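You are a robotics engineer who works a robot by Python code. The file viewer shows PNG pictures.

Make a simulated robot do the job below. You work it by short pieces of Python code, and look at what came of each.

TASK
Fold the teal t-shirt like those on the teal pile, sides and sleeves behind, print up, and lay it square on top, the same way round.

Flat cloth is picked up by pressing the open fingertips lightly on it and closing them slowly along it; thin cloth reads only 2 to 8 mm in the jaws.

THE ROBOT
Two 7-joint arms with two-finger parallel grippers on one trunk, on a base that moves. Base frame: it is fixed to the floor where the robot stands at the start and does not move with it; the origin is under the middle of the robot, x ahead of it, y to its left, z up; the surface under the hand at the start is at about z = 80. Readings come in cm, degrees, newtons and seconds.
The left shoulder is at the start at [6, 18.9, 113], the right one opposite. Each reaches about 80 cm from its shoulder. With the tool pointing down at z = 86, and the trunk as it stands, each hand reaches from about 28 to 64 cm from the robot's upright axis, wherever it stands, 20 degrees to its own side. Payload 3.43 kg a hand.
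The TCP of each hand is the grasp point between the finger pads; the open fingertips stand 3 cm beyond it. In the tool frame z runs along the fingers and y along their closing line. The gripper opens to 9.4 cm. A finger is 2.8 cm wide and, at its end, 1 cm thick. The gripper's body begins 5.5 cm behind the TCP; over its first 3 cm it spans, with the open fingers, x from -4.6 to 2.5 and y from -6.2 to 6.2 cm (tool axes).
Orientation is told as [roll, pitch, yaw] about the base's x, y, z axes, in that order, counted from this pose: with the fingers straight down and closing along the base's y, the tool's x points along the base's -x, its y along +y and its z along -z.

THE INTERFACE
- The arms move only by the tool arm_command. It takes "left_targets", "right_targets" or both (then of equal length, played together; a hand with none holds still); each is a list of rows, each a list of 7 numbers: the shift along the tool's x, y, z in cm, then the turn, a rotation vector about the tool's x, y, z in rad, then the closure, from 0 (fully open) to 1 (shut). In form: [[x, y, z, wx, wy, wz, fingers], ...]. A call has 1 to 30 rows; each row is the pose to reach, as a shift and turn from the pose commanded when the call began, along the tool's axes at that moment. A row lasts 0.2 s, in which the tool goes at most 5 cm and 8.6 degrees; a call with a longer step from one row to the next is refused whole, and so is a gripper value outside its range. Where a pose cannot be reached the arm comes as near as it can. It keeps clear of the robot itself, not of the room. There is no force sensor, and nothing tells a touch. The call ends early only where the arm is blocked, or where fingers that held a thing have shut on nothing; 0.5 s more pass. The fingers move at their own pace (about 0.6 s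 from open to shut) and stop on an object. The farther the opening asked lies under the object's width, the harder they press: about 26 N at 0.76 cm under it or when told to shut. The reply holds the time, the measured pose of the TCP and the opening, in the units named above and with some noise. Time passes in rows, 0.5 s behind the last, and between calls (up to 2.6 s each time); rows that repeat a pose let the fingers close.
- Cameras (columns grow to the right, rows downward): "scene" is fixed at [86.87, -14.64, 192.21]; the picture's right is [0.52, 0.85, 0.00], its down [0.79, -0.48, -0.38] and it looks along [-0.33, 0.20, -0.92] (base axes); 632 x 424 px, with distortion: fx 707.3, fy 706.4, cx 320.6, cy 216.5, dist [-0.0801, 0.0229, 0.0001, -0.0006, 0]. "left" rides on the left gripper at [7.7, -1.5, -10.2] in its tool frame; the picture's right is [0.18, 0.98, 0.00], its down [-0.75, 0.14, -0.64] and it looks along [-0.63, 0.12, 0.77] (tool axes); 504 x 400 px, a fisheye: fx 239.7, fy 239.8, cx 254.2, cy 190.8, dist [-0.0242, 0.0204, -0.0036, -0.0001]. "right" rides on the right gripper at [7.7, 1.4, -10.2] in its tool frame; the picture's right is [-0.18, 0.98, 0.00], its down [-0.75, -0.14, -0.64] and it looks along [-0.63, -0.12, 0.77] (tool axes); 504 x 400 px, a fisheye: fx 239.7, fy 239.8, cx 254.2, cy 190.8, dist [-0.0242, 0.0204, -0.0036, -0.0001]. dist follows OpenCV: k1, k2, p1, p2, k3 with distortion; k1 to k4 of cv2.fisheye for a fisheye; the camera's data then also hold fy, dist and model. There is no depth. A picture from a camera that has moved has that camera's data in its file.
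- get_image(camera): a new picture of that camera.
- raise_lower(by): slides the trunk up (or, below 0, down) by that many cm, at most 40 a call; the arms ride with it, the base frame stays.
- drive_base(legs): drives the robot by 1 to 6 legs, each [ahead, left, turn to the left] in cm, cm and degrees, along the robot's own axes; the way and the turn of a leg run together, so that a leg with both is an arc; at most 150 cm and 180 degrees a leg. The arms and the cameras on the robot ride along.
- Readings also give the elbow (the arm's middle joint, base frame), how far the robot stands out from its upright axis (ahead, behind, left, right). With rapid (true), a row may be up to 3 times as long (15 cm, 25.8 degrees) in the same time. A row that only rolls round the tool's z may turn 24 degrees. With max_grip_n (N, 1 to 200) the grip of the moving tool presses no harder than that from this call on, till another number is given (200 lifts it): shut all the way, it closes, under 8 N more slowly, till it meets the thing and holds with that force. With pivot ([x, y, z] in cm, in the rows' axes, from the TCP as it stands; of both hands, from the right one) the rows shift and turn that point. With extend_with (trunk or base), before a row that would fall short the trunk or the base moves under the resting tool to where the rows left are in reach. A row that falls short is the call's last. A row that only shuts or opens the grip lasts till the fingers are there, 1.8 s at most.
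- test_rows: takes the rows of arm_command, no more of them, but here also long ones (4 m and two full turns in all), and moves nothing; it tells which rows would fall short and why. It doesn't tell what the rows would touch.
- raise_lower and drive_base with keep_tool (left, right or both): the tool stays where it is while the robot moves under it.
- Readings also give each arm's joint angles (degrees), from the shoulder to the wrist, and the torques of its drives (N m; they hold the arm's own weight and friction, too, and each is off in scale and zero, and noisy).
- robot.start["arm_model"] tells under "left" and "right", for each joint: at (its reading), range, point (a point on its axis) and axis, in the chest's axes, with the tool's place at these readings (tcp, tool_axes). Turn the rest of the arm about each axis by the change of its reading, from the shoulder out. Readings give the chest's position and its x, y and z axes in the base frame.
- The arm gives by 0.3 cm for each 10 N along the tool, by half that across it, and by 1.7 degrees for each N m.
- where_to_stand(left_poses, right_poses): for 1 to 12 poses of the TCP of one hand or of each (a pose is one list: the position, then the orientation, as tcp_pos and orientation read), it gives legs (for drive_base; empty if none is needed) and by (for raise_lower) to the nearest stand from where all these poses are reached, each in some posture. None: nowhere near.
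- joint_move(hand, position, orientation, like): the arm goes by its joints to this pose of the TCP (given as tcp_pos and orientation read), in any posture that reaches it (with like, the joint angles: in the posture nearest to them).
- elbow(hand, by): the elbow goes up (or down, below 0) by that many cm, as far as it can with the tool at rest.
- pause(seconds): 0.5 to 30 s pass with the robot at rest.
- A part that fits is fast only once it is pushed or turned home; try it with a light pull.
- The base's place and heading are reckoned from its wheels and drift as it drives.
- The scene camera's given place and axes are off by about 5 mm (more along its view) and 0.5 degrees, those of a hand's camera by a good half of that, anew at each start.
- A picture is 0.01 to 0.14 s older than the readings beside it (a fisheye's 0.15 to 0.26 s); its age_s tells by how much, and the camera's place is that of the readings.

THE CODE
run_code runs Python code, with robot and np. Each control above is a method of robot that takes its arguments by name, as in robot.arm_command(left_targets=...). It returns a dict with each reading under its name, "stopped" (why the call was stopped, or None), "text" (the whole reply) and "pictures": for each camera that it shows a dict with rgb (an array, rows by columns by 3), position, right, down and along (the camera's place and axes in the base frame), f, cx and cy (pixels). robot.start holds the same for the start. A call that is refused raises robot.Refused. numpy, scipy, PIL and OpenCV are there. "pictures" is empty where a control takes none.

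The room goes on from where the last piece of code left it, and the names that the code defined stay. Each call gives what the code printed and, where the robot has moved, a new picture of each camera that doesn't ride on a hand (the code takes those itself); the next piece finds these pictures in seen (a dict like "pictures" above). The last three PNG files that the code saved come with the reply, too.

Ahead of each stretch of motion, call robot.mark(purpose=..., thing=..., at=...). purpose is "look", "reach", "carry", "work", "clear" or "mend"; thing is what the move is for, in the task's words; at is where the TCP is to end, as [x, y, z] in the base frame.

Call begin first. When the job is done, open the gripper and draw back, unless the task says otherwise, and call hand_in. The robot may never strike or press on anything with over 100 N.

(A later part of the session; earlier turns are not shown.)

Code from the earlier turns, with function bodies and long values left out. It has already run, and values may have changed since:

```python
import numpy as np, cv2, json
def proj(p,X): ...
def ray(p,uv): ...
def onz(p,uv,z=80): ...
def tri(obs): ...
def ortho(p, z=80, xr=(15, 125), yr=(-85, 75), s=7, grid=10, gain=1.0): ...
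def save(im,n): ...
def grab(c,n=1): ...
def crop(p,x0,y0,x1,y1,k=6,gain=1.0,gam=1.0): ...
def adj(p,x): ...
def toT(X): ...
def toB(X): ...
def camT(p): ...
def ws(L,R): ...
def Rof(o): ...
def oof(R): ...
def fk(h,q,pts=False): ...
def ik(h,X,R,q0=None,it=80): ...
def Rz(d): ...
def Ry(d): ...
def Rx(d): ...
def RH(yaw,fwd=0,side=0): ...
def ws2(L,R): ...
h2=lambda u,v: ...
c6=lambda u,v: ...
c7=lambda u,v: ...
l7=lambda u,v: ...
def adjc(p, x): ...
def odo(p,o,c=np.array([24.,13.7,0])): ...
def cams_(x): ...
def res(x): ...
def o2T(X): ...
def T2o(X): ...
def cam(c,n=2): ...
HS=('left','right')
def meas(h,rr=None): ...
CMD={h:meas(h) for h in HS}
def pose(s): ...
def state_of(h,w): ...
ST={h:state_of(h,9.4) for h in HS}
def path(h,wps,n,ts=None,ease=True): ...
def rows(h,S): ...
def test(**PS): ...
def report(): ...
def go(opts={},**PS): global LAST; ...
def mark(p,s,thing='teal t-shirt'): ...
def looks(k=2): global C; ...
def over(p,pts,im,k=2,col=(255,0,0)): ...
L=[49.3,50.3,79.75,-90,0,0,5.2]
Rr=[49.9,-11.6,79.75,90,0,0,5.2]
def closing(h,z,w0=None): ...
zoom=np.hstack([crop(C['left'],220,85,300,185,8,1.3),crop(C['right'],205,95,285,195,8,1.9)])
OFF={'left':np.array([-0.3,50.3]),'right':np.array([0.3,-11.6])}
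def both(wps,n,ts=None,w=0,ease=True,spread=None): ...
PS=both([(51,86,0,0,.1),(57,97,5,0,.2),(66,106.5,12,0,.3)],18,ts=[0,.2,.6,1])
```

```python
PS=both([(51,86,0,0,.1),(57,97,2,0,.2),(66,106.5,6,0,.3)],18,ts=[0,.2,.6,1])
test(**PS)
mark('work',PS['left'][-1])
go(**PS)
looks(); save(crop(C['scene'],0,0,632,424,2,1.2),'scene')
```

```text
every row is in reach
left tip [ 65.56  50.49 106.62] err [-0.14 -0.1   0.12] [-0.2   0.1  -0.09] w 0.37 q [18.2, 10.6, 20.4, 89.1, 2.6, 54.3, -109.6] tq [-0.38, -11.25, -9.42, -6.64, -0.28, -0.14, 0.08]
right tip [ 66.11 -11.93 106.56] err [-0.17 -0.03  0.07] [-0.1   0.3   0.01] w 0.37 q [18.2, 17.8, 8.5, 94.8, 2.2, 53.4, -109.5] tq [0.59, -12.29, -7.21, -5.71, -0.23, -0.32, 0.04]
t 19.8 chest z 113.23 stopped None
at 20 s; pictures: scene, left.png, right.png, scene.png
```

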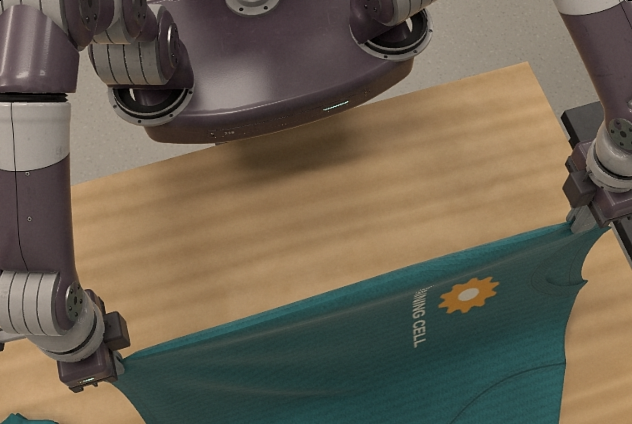

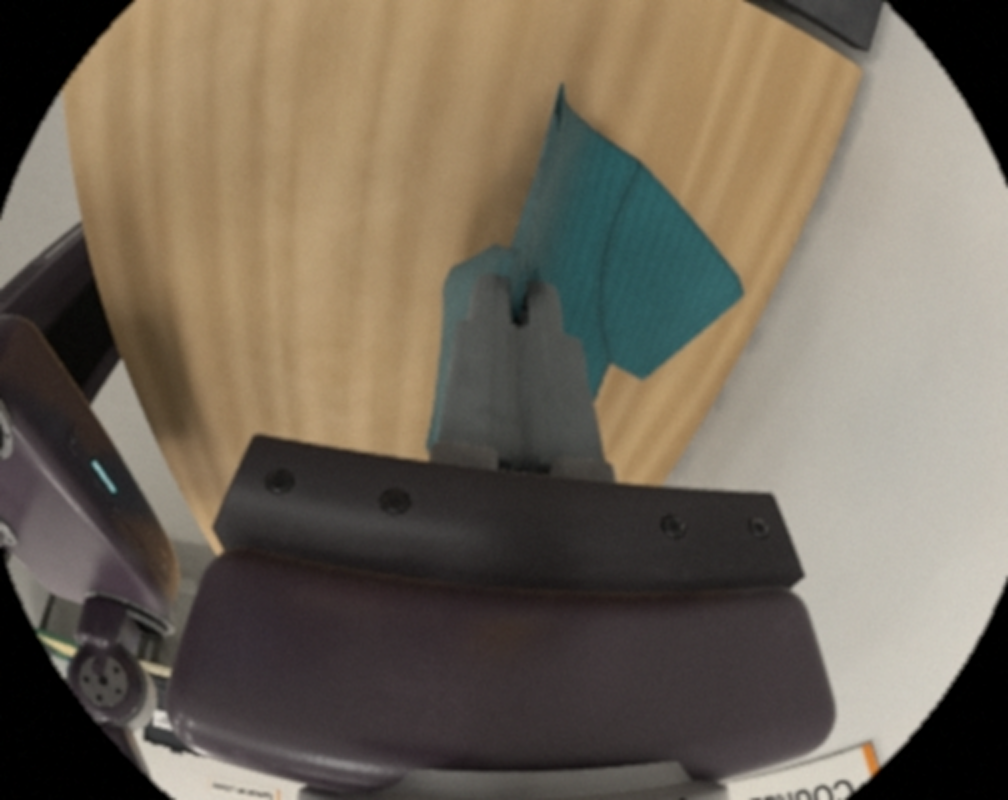

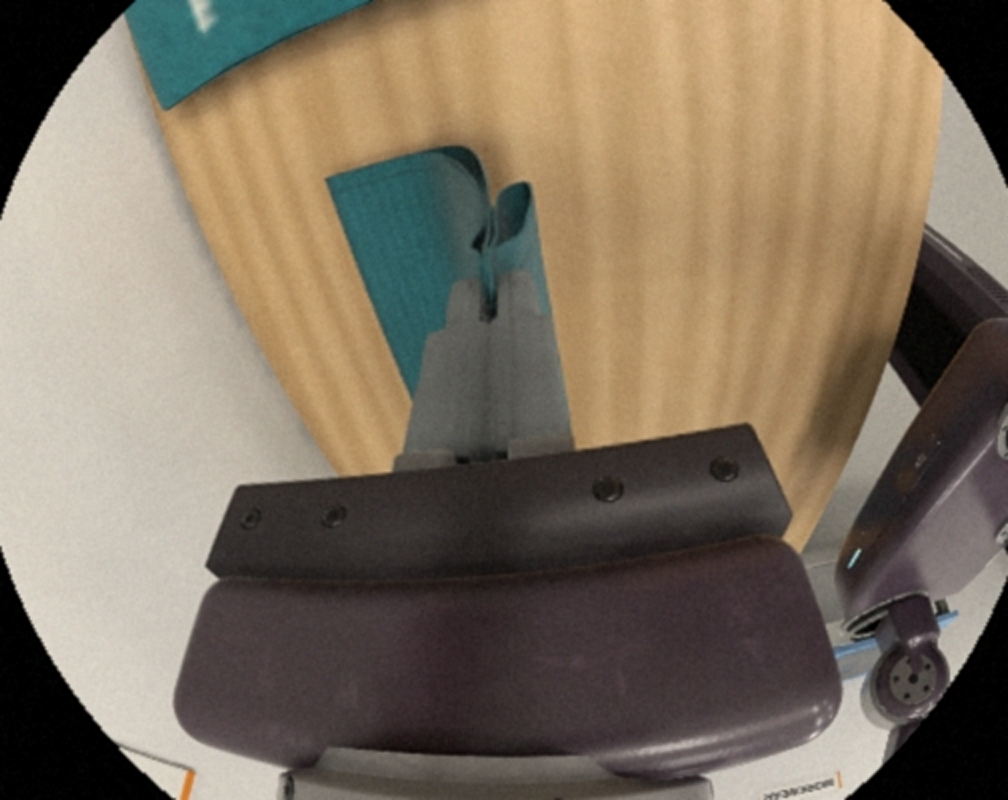

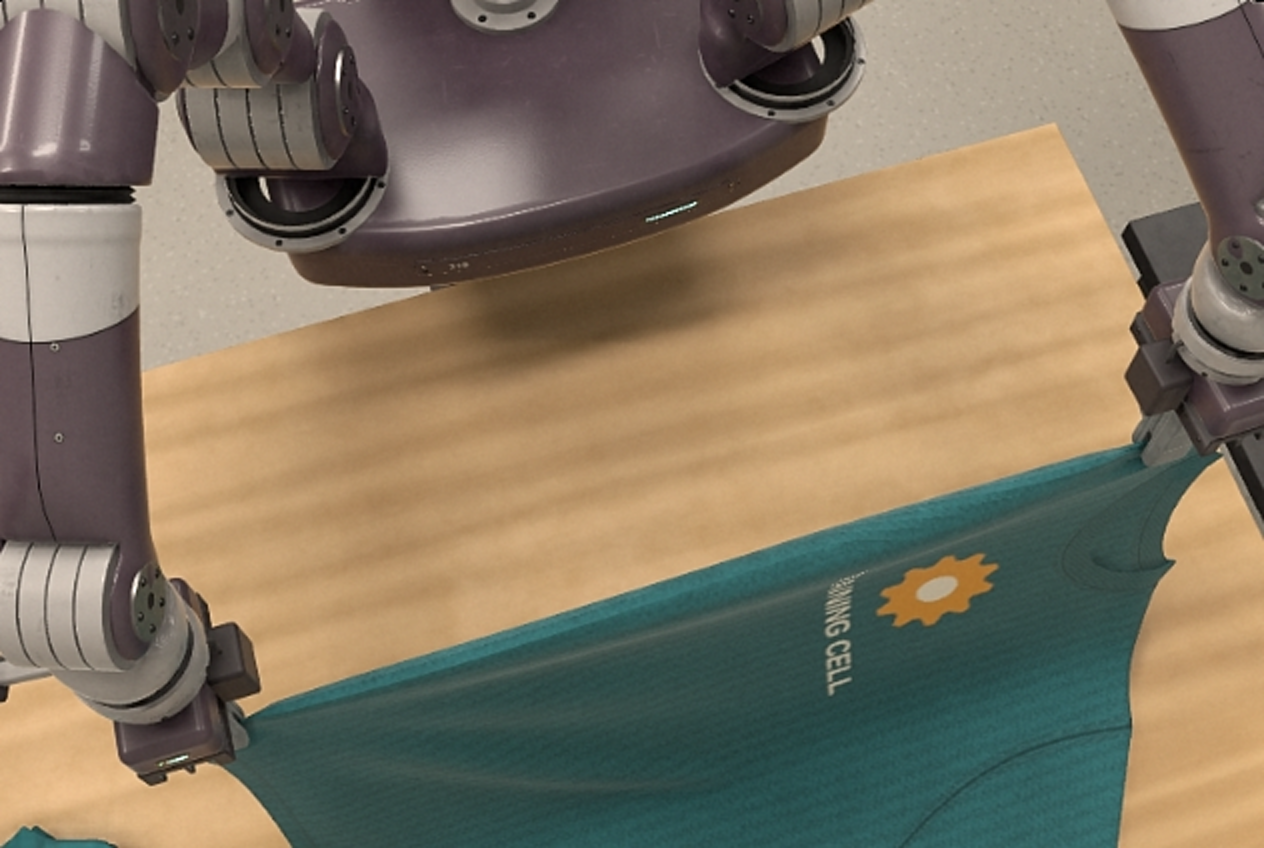

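```python
save(np.hstack([crop(C['left'],200,95,300,235,6,1.5),crop(C['right'],195,60,295,200,6,2.1)]),'z')
print(onz(C['left'],[h2(745,292),h2(642,379),h2(640,163)],80),onz(C['right'],[h2(326,178),h2(165,109)],80),onz(C['right'],[h2(165,109)],82.7))
for ae in(44,46):
    PS=both([(64,103.5,5,0,.3),(ae+10,90,0,0,.3),(ae+3,83.5,0,0,.3),(ae,81.4,0,0,.3)],22,ts=[0,.14,.62,.88,1])
    test(**PS)
```

```text
[[96.53 40.44 80.  ]
 [88.34 26.94 80.  ]
 [79.66 51.03 80.  ]] [[ 85.33 -12.94  80.  ]
 [101.13 -26.14  80.  ]] [[ 98.54 -25.7   82.7 ]]
every row is in reach
every row is in reach
at 20 s; pictures: scene, z.png
```

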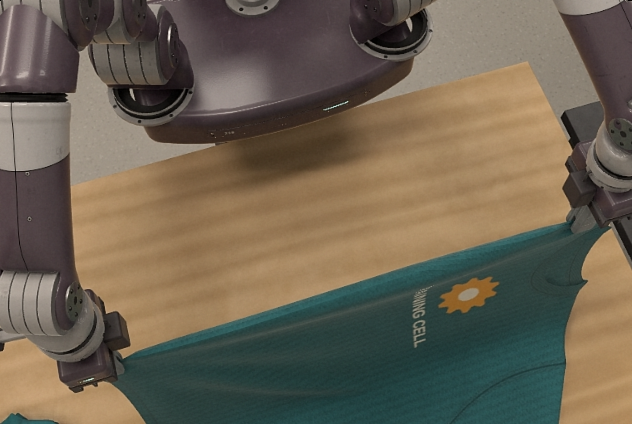

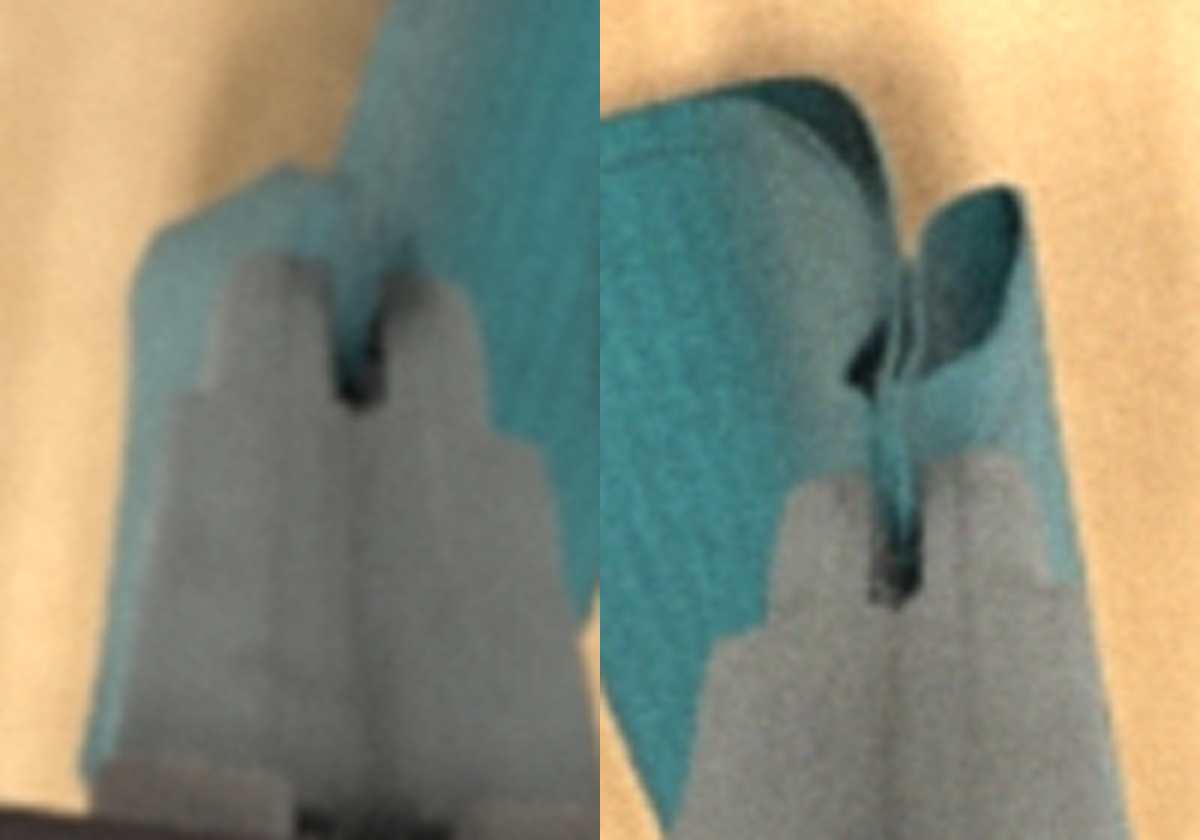

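```python
PS=both([(65.2,104,5,0,.3),(51.5,90.5,0,0,.3),(44,83.7,0,0,.3),(41,81.5,0,0,.3)],26,ts=[0,.08,.6,.89,1])
rr=robot.test_rows(**{h+'_targets':rows(h,S) for h,S in PS.items()}); print(rr['text'])
if 'every row' in rr['text']:
    mark('work',PS['left'][-1]); go(**PS); looks(); save(crop(C['scene'],0,0,632,424,2,1.2),'scene')
```

```text
every row is in reach
left tip [40.53 50.53 81.61] err [-0.17 -0.07  0.11] [ 0.1  -0.1  -0.19] w 0.37 q [39.4, 10.5, 54.8, 121.3, -0.2, -6.8, -129.4] tq [-0.87, -7.52, -5.56, -1.79, 0.09, -0.16, 0.04]
right tip [ 41.07 -11.92  81.61] err [-0.24 -0.01  0.11] [-0.1  -0.1   0.11] w 0.37 q [39.1, 18.2, 45.2, 125.9, 0.0, -9.6, -129.2] tq [1.07, -8.51, -4.8, 0.44, -0.04, 0.14, 0.02]
t 26.1 chest z 113.28 stopped None
at 26 s; pictures: scene, left.png, right.png, scene.png
```

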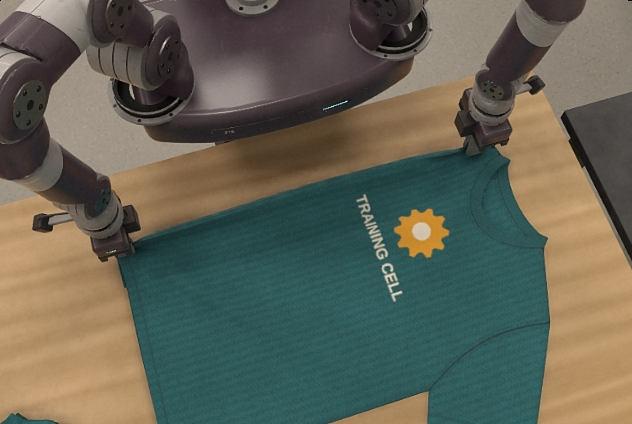

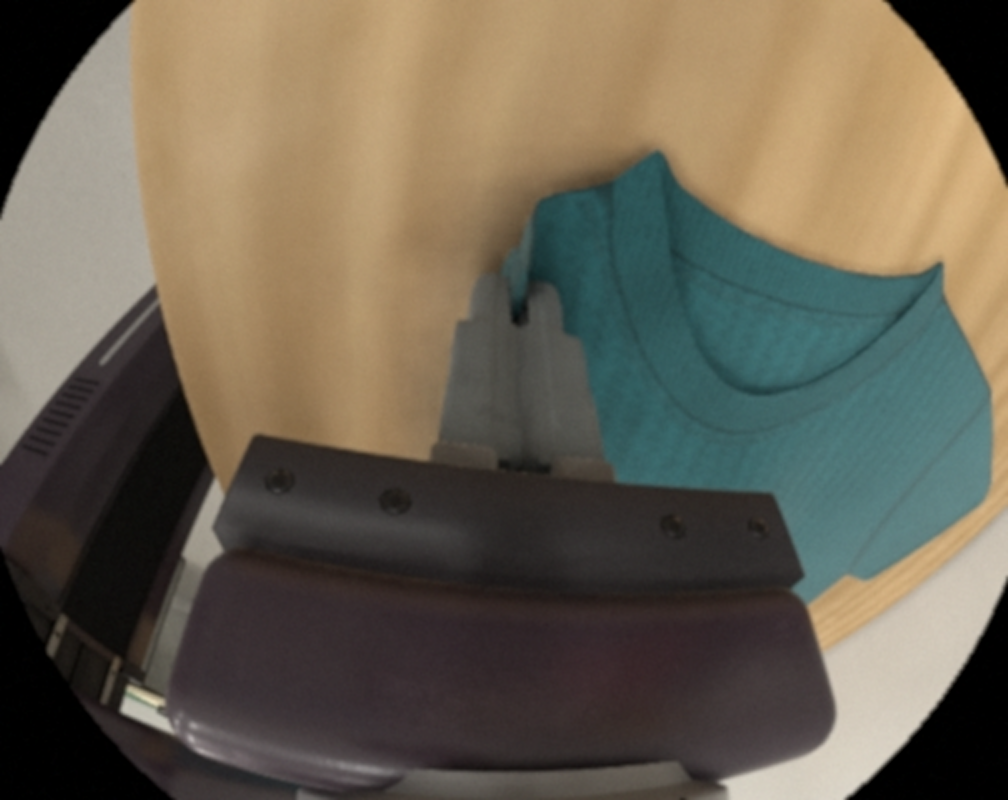

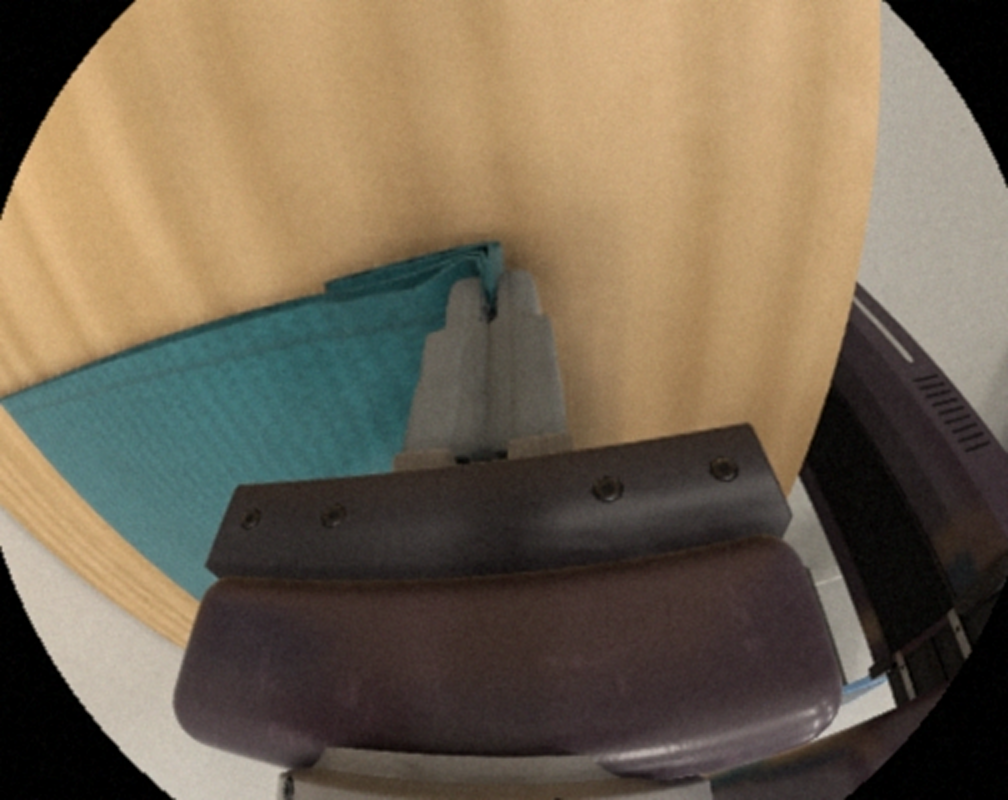

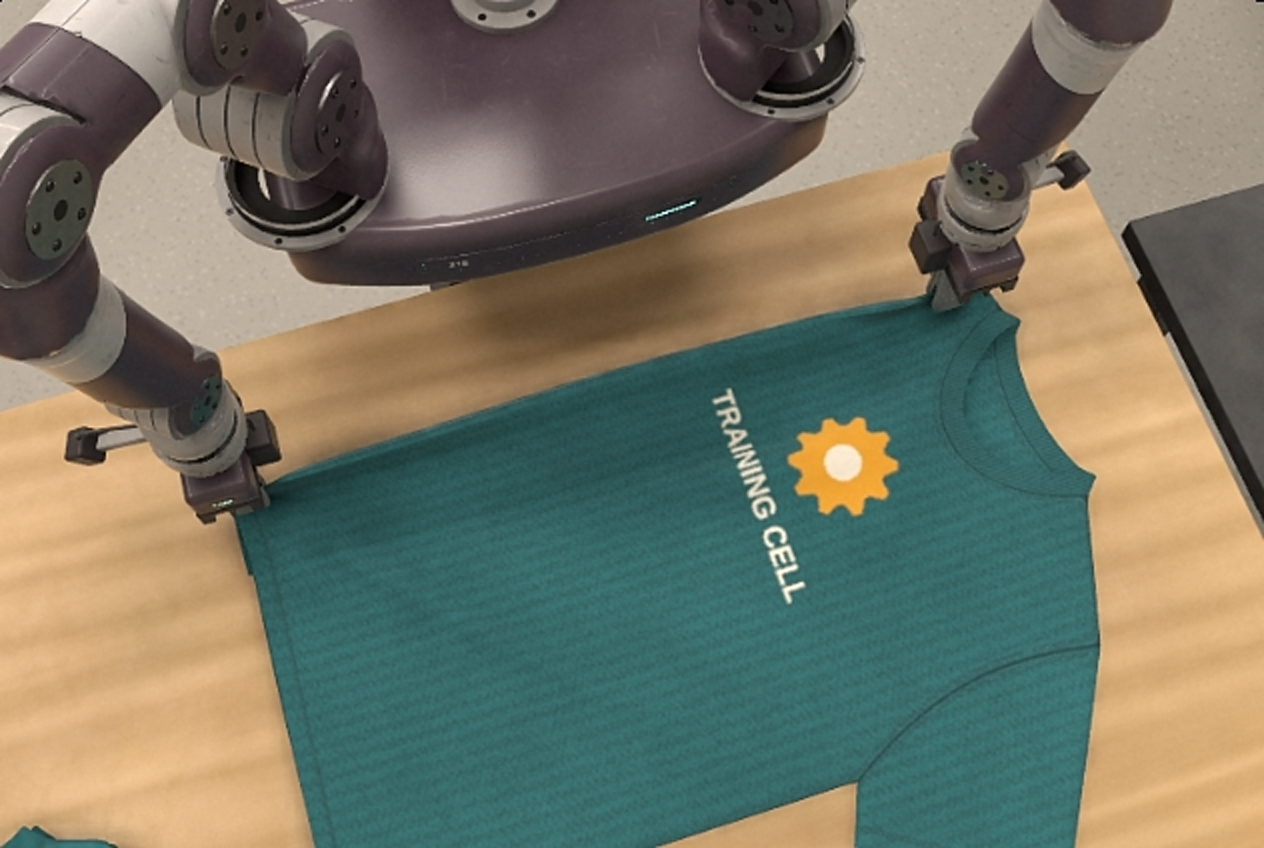

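```python
save(ortho(C['scene'],80.3,(28,98),(-25,65),12,5,1.3),'a')
print('gear',onz(C['scene'],[h2(843,462),h2(1019,321),h2(1096,478),h2(858,781),h2(645,847),h2(1099,646),h2(255,574),h2(315,847)],80.4))
save(np.hstack([ortho(C['left'],80.3,(30,85),(35,65),14,5,1.2),ortho(C['right'],80.2,(30,85),(-25,5),14,5,1.7)]),'b')
```

```text
gear [[ 52.61  36.86  80.4 ]
 [ 44.68  56.56  80.4 ]
 [ 60.4   57.03  80.4 ]
 [ 78.05  28.76  80.4 ]
 [ 77.85  11.4   80.4 ]
 [ 73.88  51.3   80.4 ]
 [ 47.59 -12.8   80.4 ]
 [ 70.43 -12.86  80.4 ]]
at 26 s; pictures: a.png, b.png
```

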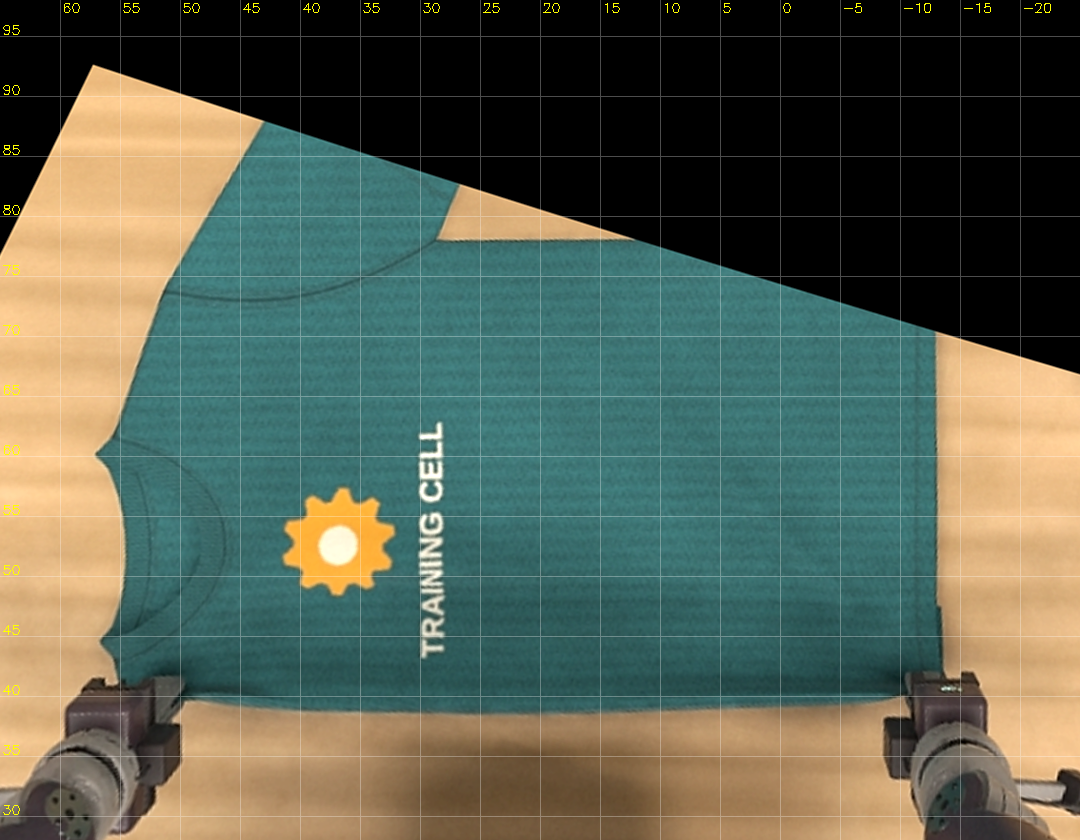

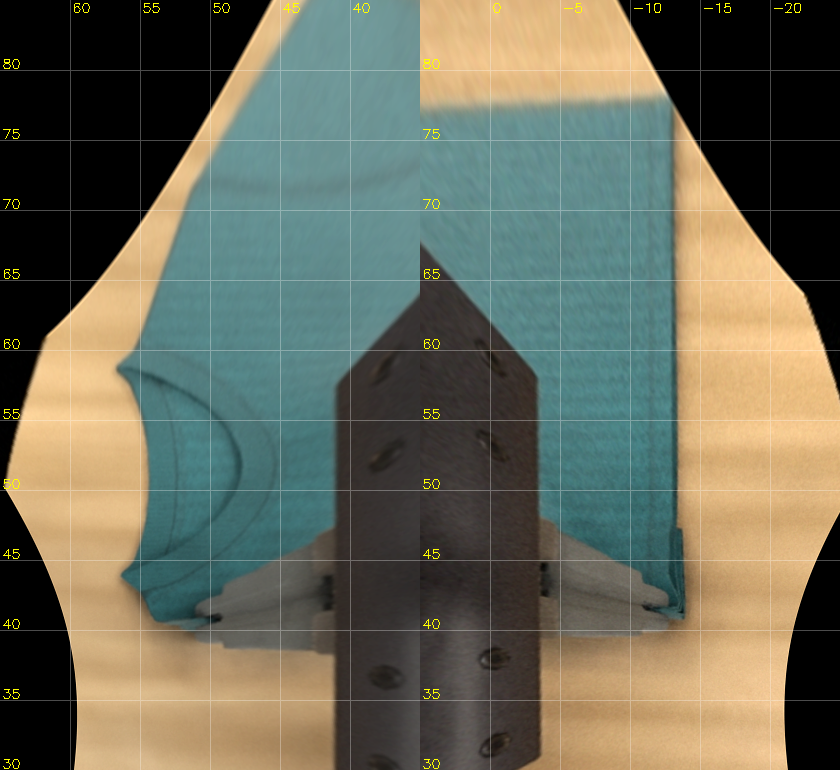

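```python
def release_rows(h,w=2.2):
    s=ST[h].copy(); s[6]=w; return s
PS={}
for h,tg in(('left',[66.6,50.5]),('right',[67.3,-11.1])):
    s0=ST[h].copy(); s=release_rows(h); ST[h]=s; y=s[3]
    PS[h]=np.vstack([s,path(h,[[s[0]-0.8,s[1],84.5,y,0,0,3.5],[s[0]+4,s[1],88,y,0,0,5.2],[tg[0]-4,tg[1],86,y,0,0,5.2],[tg[0],tg[1],82.3,y,0,0,5.2]],15,[0,.2,.38,.8,1])]); ST[h]=s0
test(**PS)
mark('reach',[67,50.5,80,-90,0,0,5.2]); go(**PS); looks()
def handorthos(z=80.3,da=22,name='a'):
    ims=[]
    for h in HS:
        s=ST[h]; ims.append(ortho(C[h],z,(s[0]-da,s[0]+da),(s[1]-18,s[1]+12) if h=='left' else (s[1]-12,s[1]+18),16,5,1.6 if h=='right' else 1.15)[:int(2*da*16)-1,:479])
    save(np.hstack(ims),name)
handorthos()
save(ortho(C['scene'],80.3,(28,98),(-25,65),12,5,1.3),'b')
```

```text
every row is in reach
left tip [66.42 50.44 82.44] err [-0.18 -0.07  0.14] [ 0.1   0.1  -0.09] w 5.18 q [16.5, 39.8, 28.8, 82.4, -0.2, 28.9, -106.5] tq [-0.4, -14.84, -8.47, -4.19, 0.04, -0.04, 0.01]
right tip [ 67.09 -11.12  82.39] err [-0.2  -0.03  0.09] [0.2  0.2  0.11] w 5.21 q [15.9, 44.1, 21.6, 85.7, 0.4, 28.7, -106.4] tq [0.54, -15.86, -7.14, -3.16, 0.0, -0.02, -0.03]
t 30.1 chest z 113.28 stopped None
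at 30 s; pictures: scene, right.png, a.png, b.png
```

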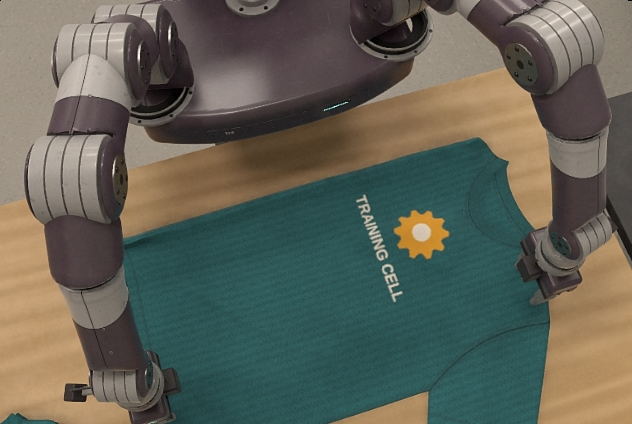

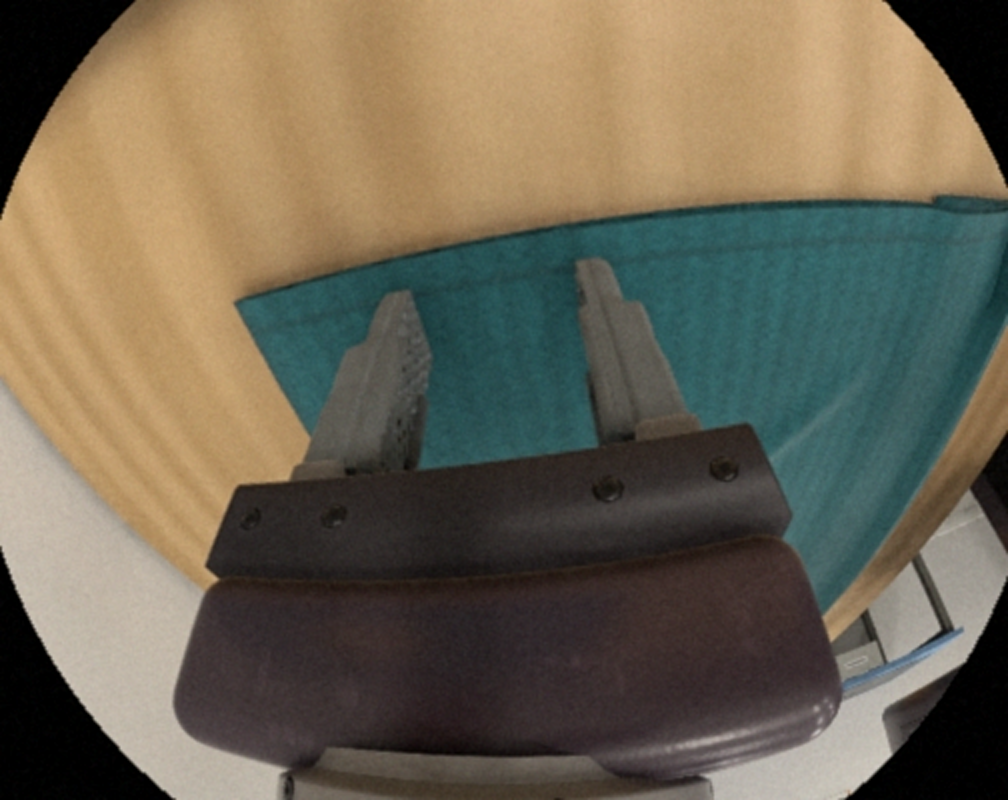

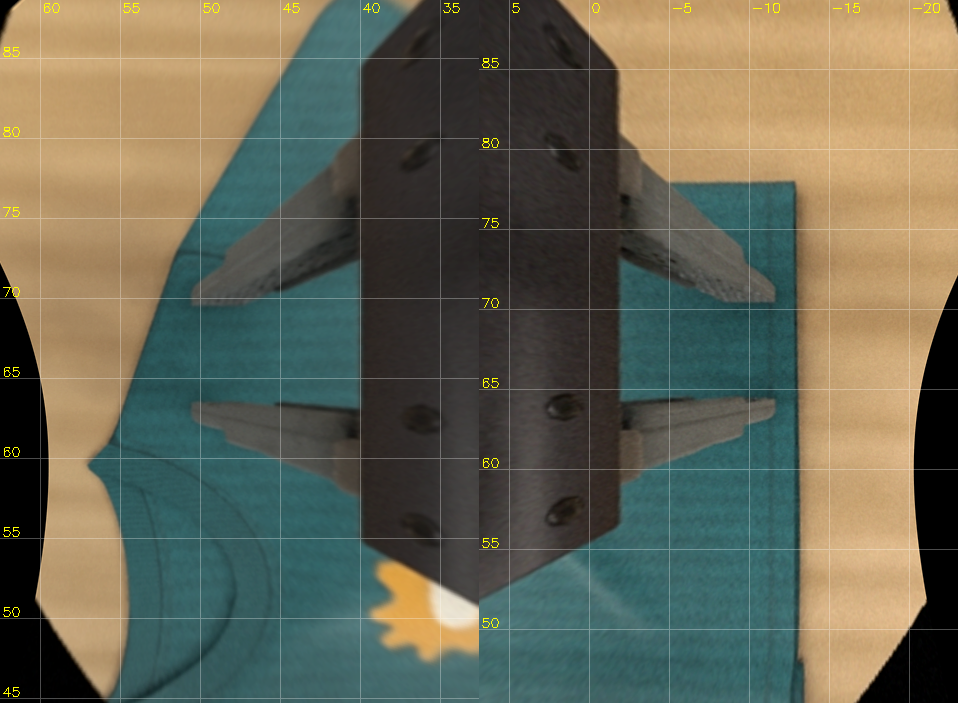

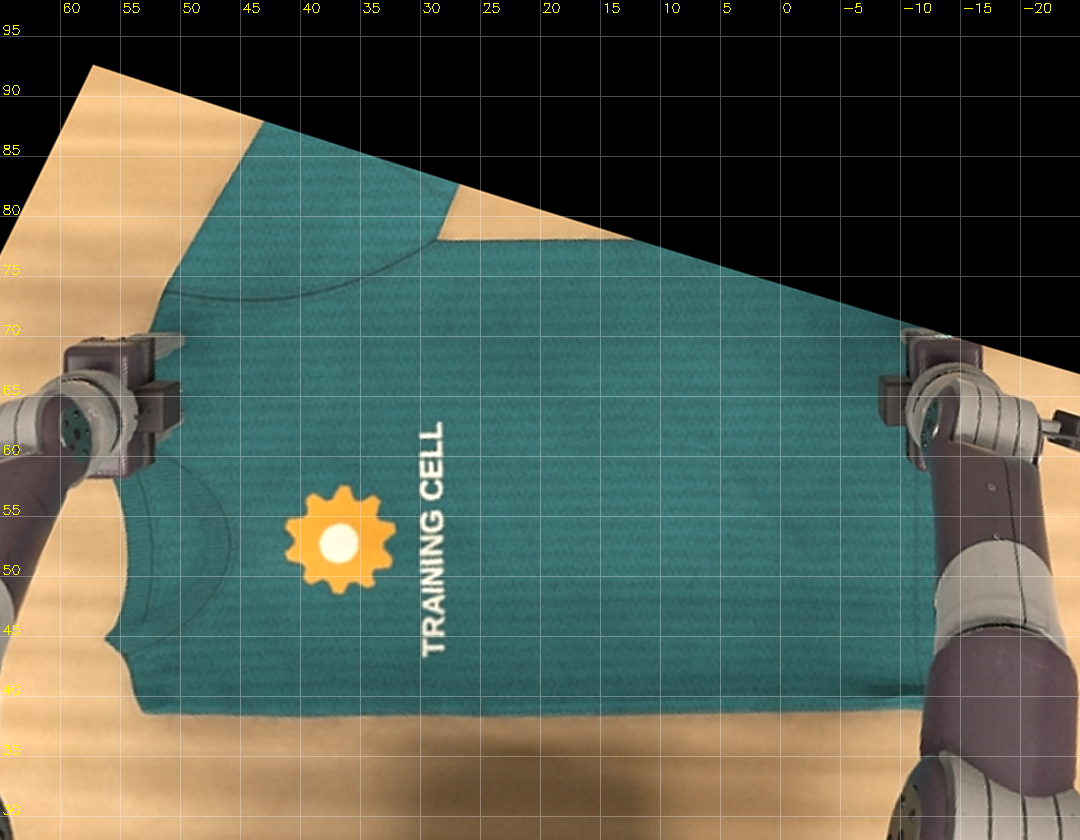

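```python
L=[66.5,50.6,79.85,-90,0,0,5.2]; Rr=[67.3,-11.1,79.95,90,0,0,5.2]
go(left=path('left',[L],5),right=path('right',[Rr],5))
ez={h:(meas(h)[0]-CMD[h][0])[2] for h in HS}
if min(ez.values())>0.22:
    zc={h:ST[h][2]+ez[h]-0.42 for h in HS}; print(zc)
    go(left=closing('left',zc['left']),right=closing('right',zc['right']))
looks()
```

```text
left tip [66.29 50.59 80.27] err [-0.21 -0.01  0.42] [ 0.    0.   -0.09] w 5.15 q [16.7, 43.2, 29.4, 80.4, -0.1, 26.9, -106.7] tq [0.12, -11.43, -6.49, -3.36, -0.16, -0.06, -0.01]
right tip [ 67.1  -11.12  80.53] err [-0.21 -0.03  0.58] [ 0.1  -0.2   0.11] w 5.21 q [15.9, 46.9, 22.2, 84.0, 0.3, 26.7, -106.3] tq [-0.01, -10.13, -5.02, -2.18, -0.06, -0.11, 0.03]
t 31.4 chest z 113.33 stopped None
{'left': np.float64(79.85), 'right': np.float64(80.11)}
left tip [66.3  50.58 80.28] err [-0.2  -0.02  0.43] [0.   0.   0.11] w 0.71 q [16.7, 43.0, 29.5, 80.6, 0.0, 26.9, -106.5] tq [-0.66, -11.55, -6.15, -3.26, -0.02, 0.03, 0.05]
right tip [ 67.16 -11.13  80.54] err [-0.16 -0.05  0.43] [ 0.2  -0.2  -0.09] w 0.84 q [16.0, 46.9, 22.2, 83.9, 0.6, 26.9, -106.5] tq [1.34, -11.12, -4.74, -1.63, -0.15, 0.04, 0.01]
t 39.7 chest z 113.29 stopped None
at 40 s; pictures: scene, left.png, right.png
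```

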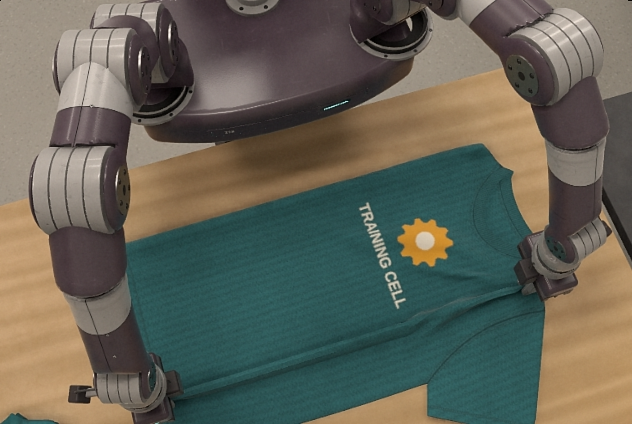

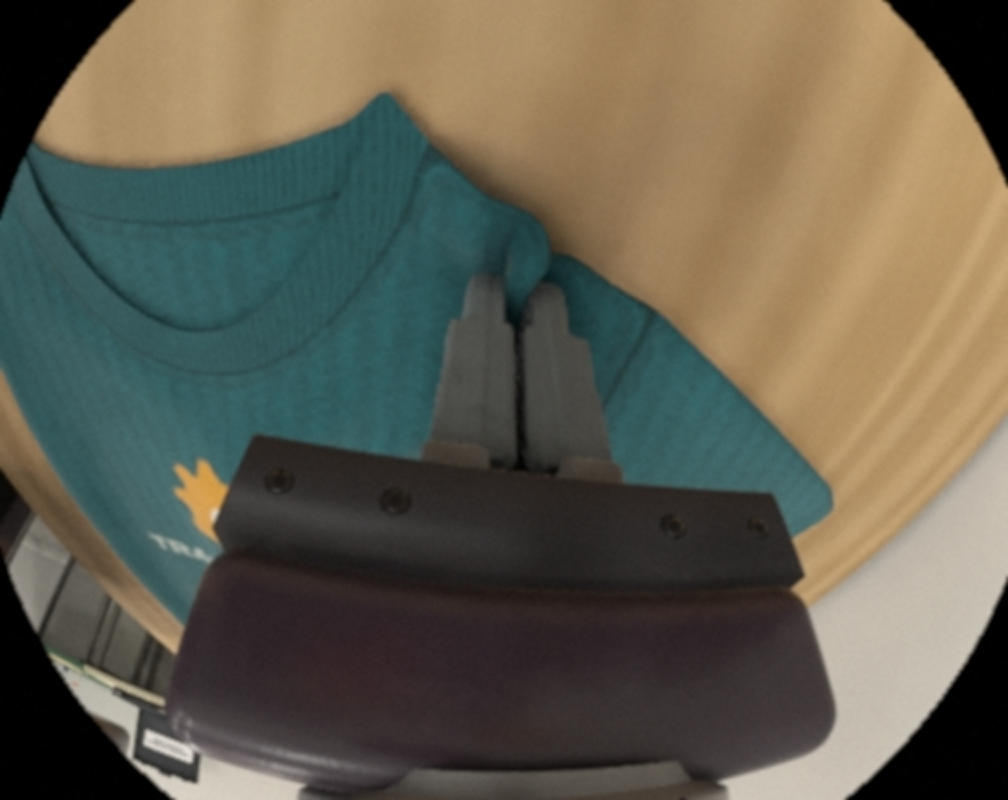

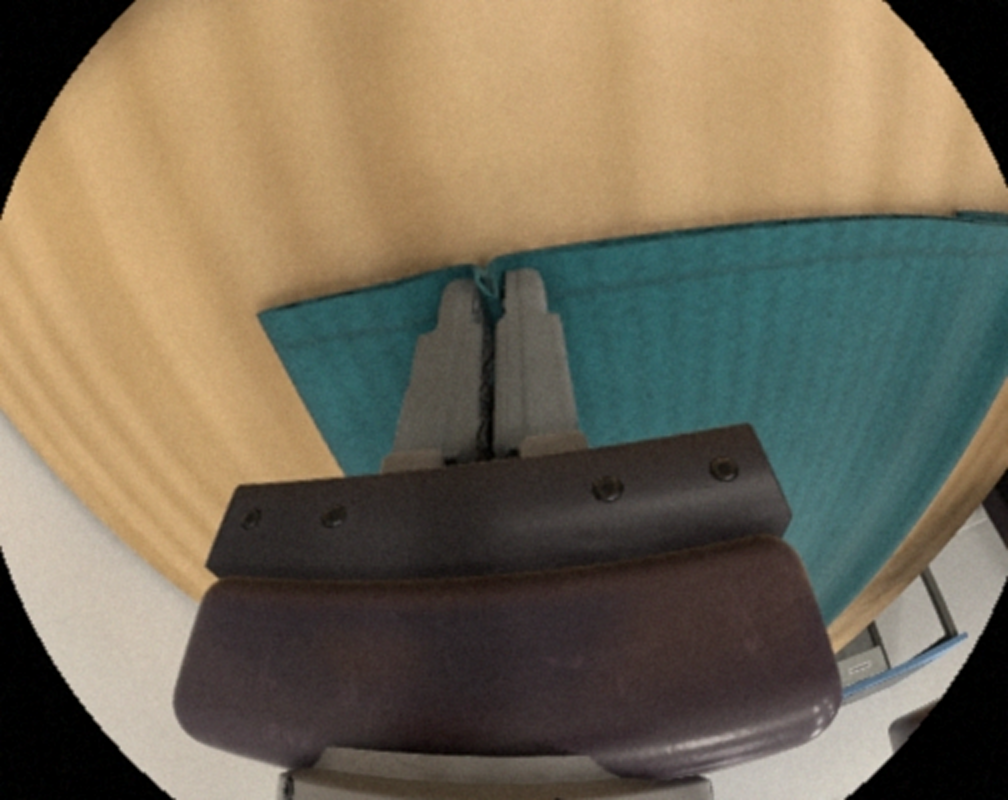

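```python
save(ortho(C['scene'],80.5,(28,98),(-25,65),12,5,1.3),'b')
save(np.hstack([crop(C['left'],220,85,300,185,8,1.3),crop(C['right'],205,95,285,195,8,1.9)]),'z')
OFF={'left':np.array([-0.4,50.6]),'right':np.array([0.4,-11.1])}
PS=both([(66,85,0,0,.1),(62.3,93.3,0,0,.2),(54.8,101,0,0,.3),(47.5,104.3,0,0,.3),(43.3,104.6,0,0,.3)],22,ts=[0,.13,.37,.66,.88,1])
test(**PS)
PS2={h:np.vstack([PS[h][::3],[[55+OFF[h][0],OFF[h][1],92.5,PS[h][0][3],0,0,0],[68+OFF[h][0],OFF[h][1],81.6,PS[h][0][3],-10,0,0]]]) for h in HS}
test(**PS2)
```

```text
every row is in reach
every row is in reach
at 40 s; pictures: scene, b.png, z.png
```

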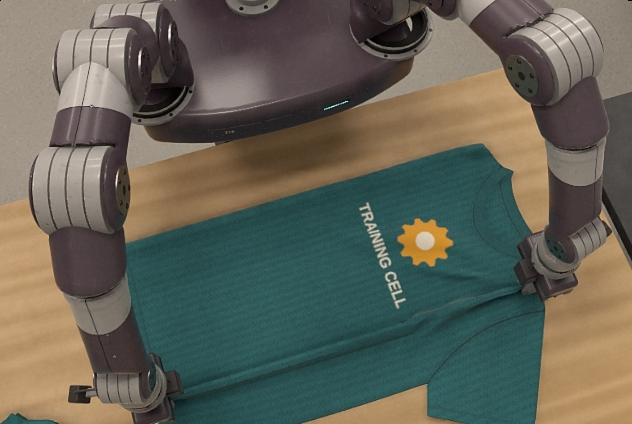

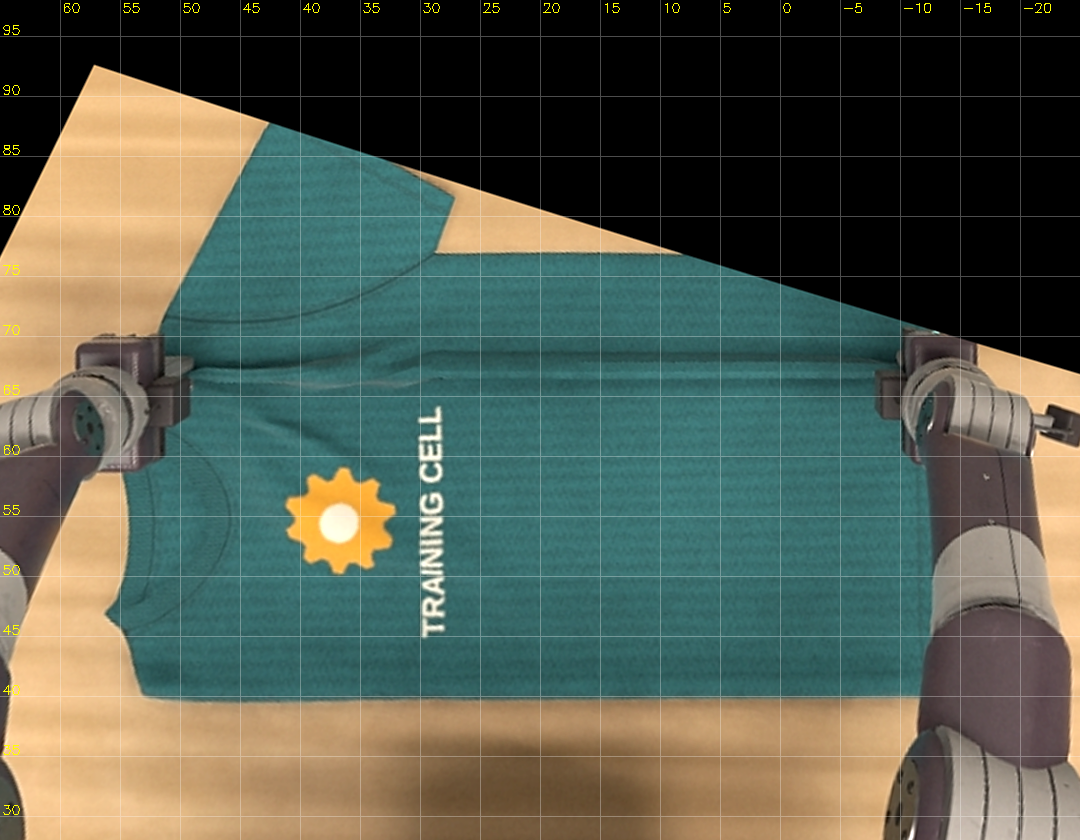

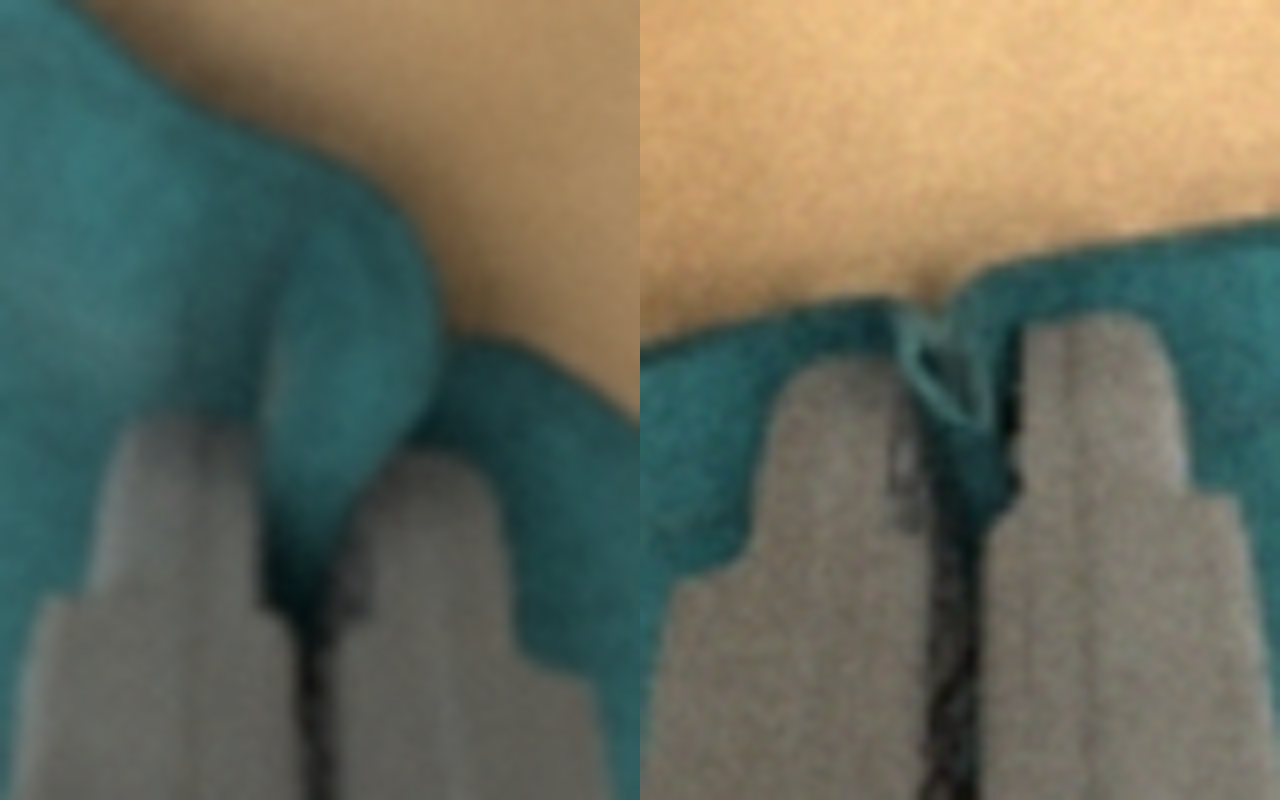

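```python
PS=both([(65.6,85,0,0,.1),(61.8,93.2,0,0,.2),(54.2,100.8,0,0,.3),(47,104.1,0,0,.3),(43,104.4,0,0,.3)],22,ts=[0,.13,.37,.66,.88,1])
mark('work',PS['left'][-1]); go(**PS)
looks(); save(crop(C['scene'],0,0,632,424,2,1.3),'scene')
```

```text
left tip [ 42.41  50.77 104.58] err [-0.19 -0.13  0.18] [0.1  0.   0.11] w 0.34 q [36.4, -14.7, 14.1, 135.7, -0.1, 44.9, -126.2] tq [-0.63, -3.54, -5.53, -6.02, -0.08, -0.08, 0.02]
right tip [ 43.22 -11.45 104.45] err [-0.17 -0.06  0.05] [0.2  0.1  0.01] w 0.37 q [34.6, -14.6, 15.9, 133.8, 0.2, 45.0, -124.7] tq [0.72, -4.05, -5.02, -4.9, -0.11, -0.16, -0.02]
t 45.4 chest z 113.51 stopped None
at 46 s; pictures: scene, left.png, right.png, scene.png
```

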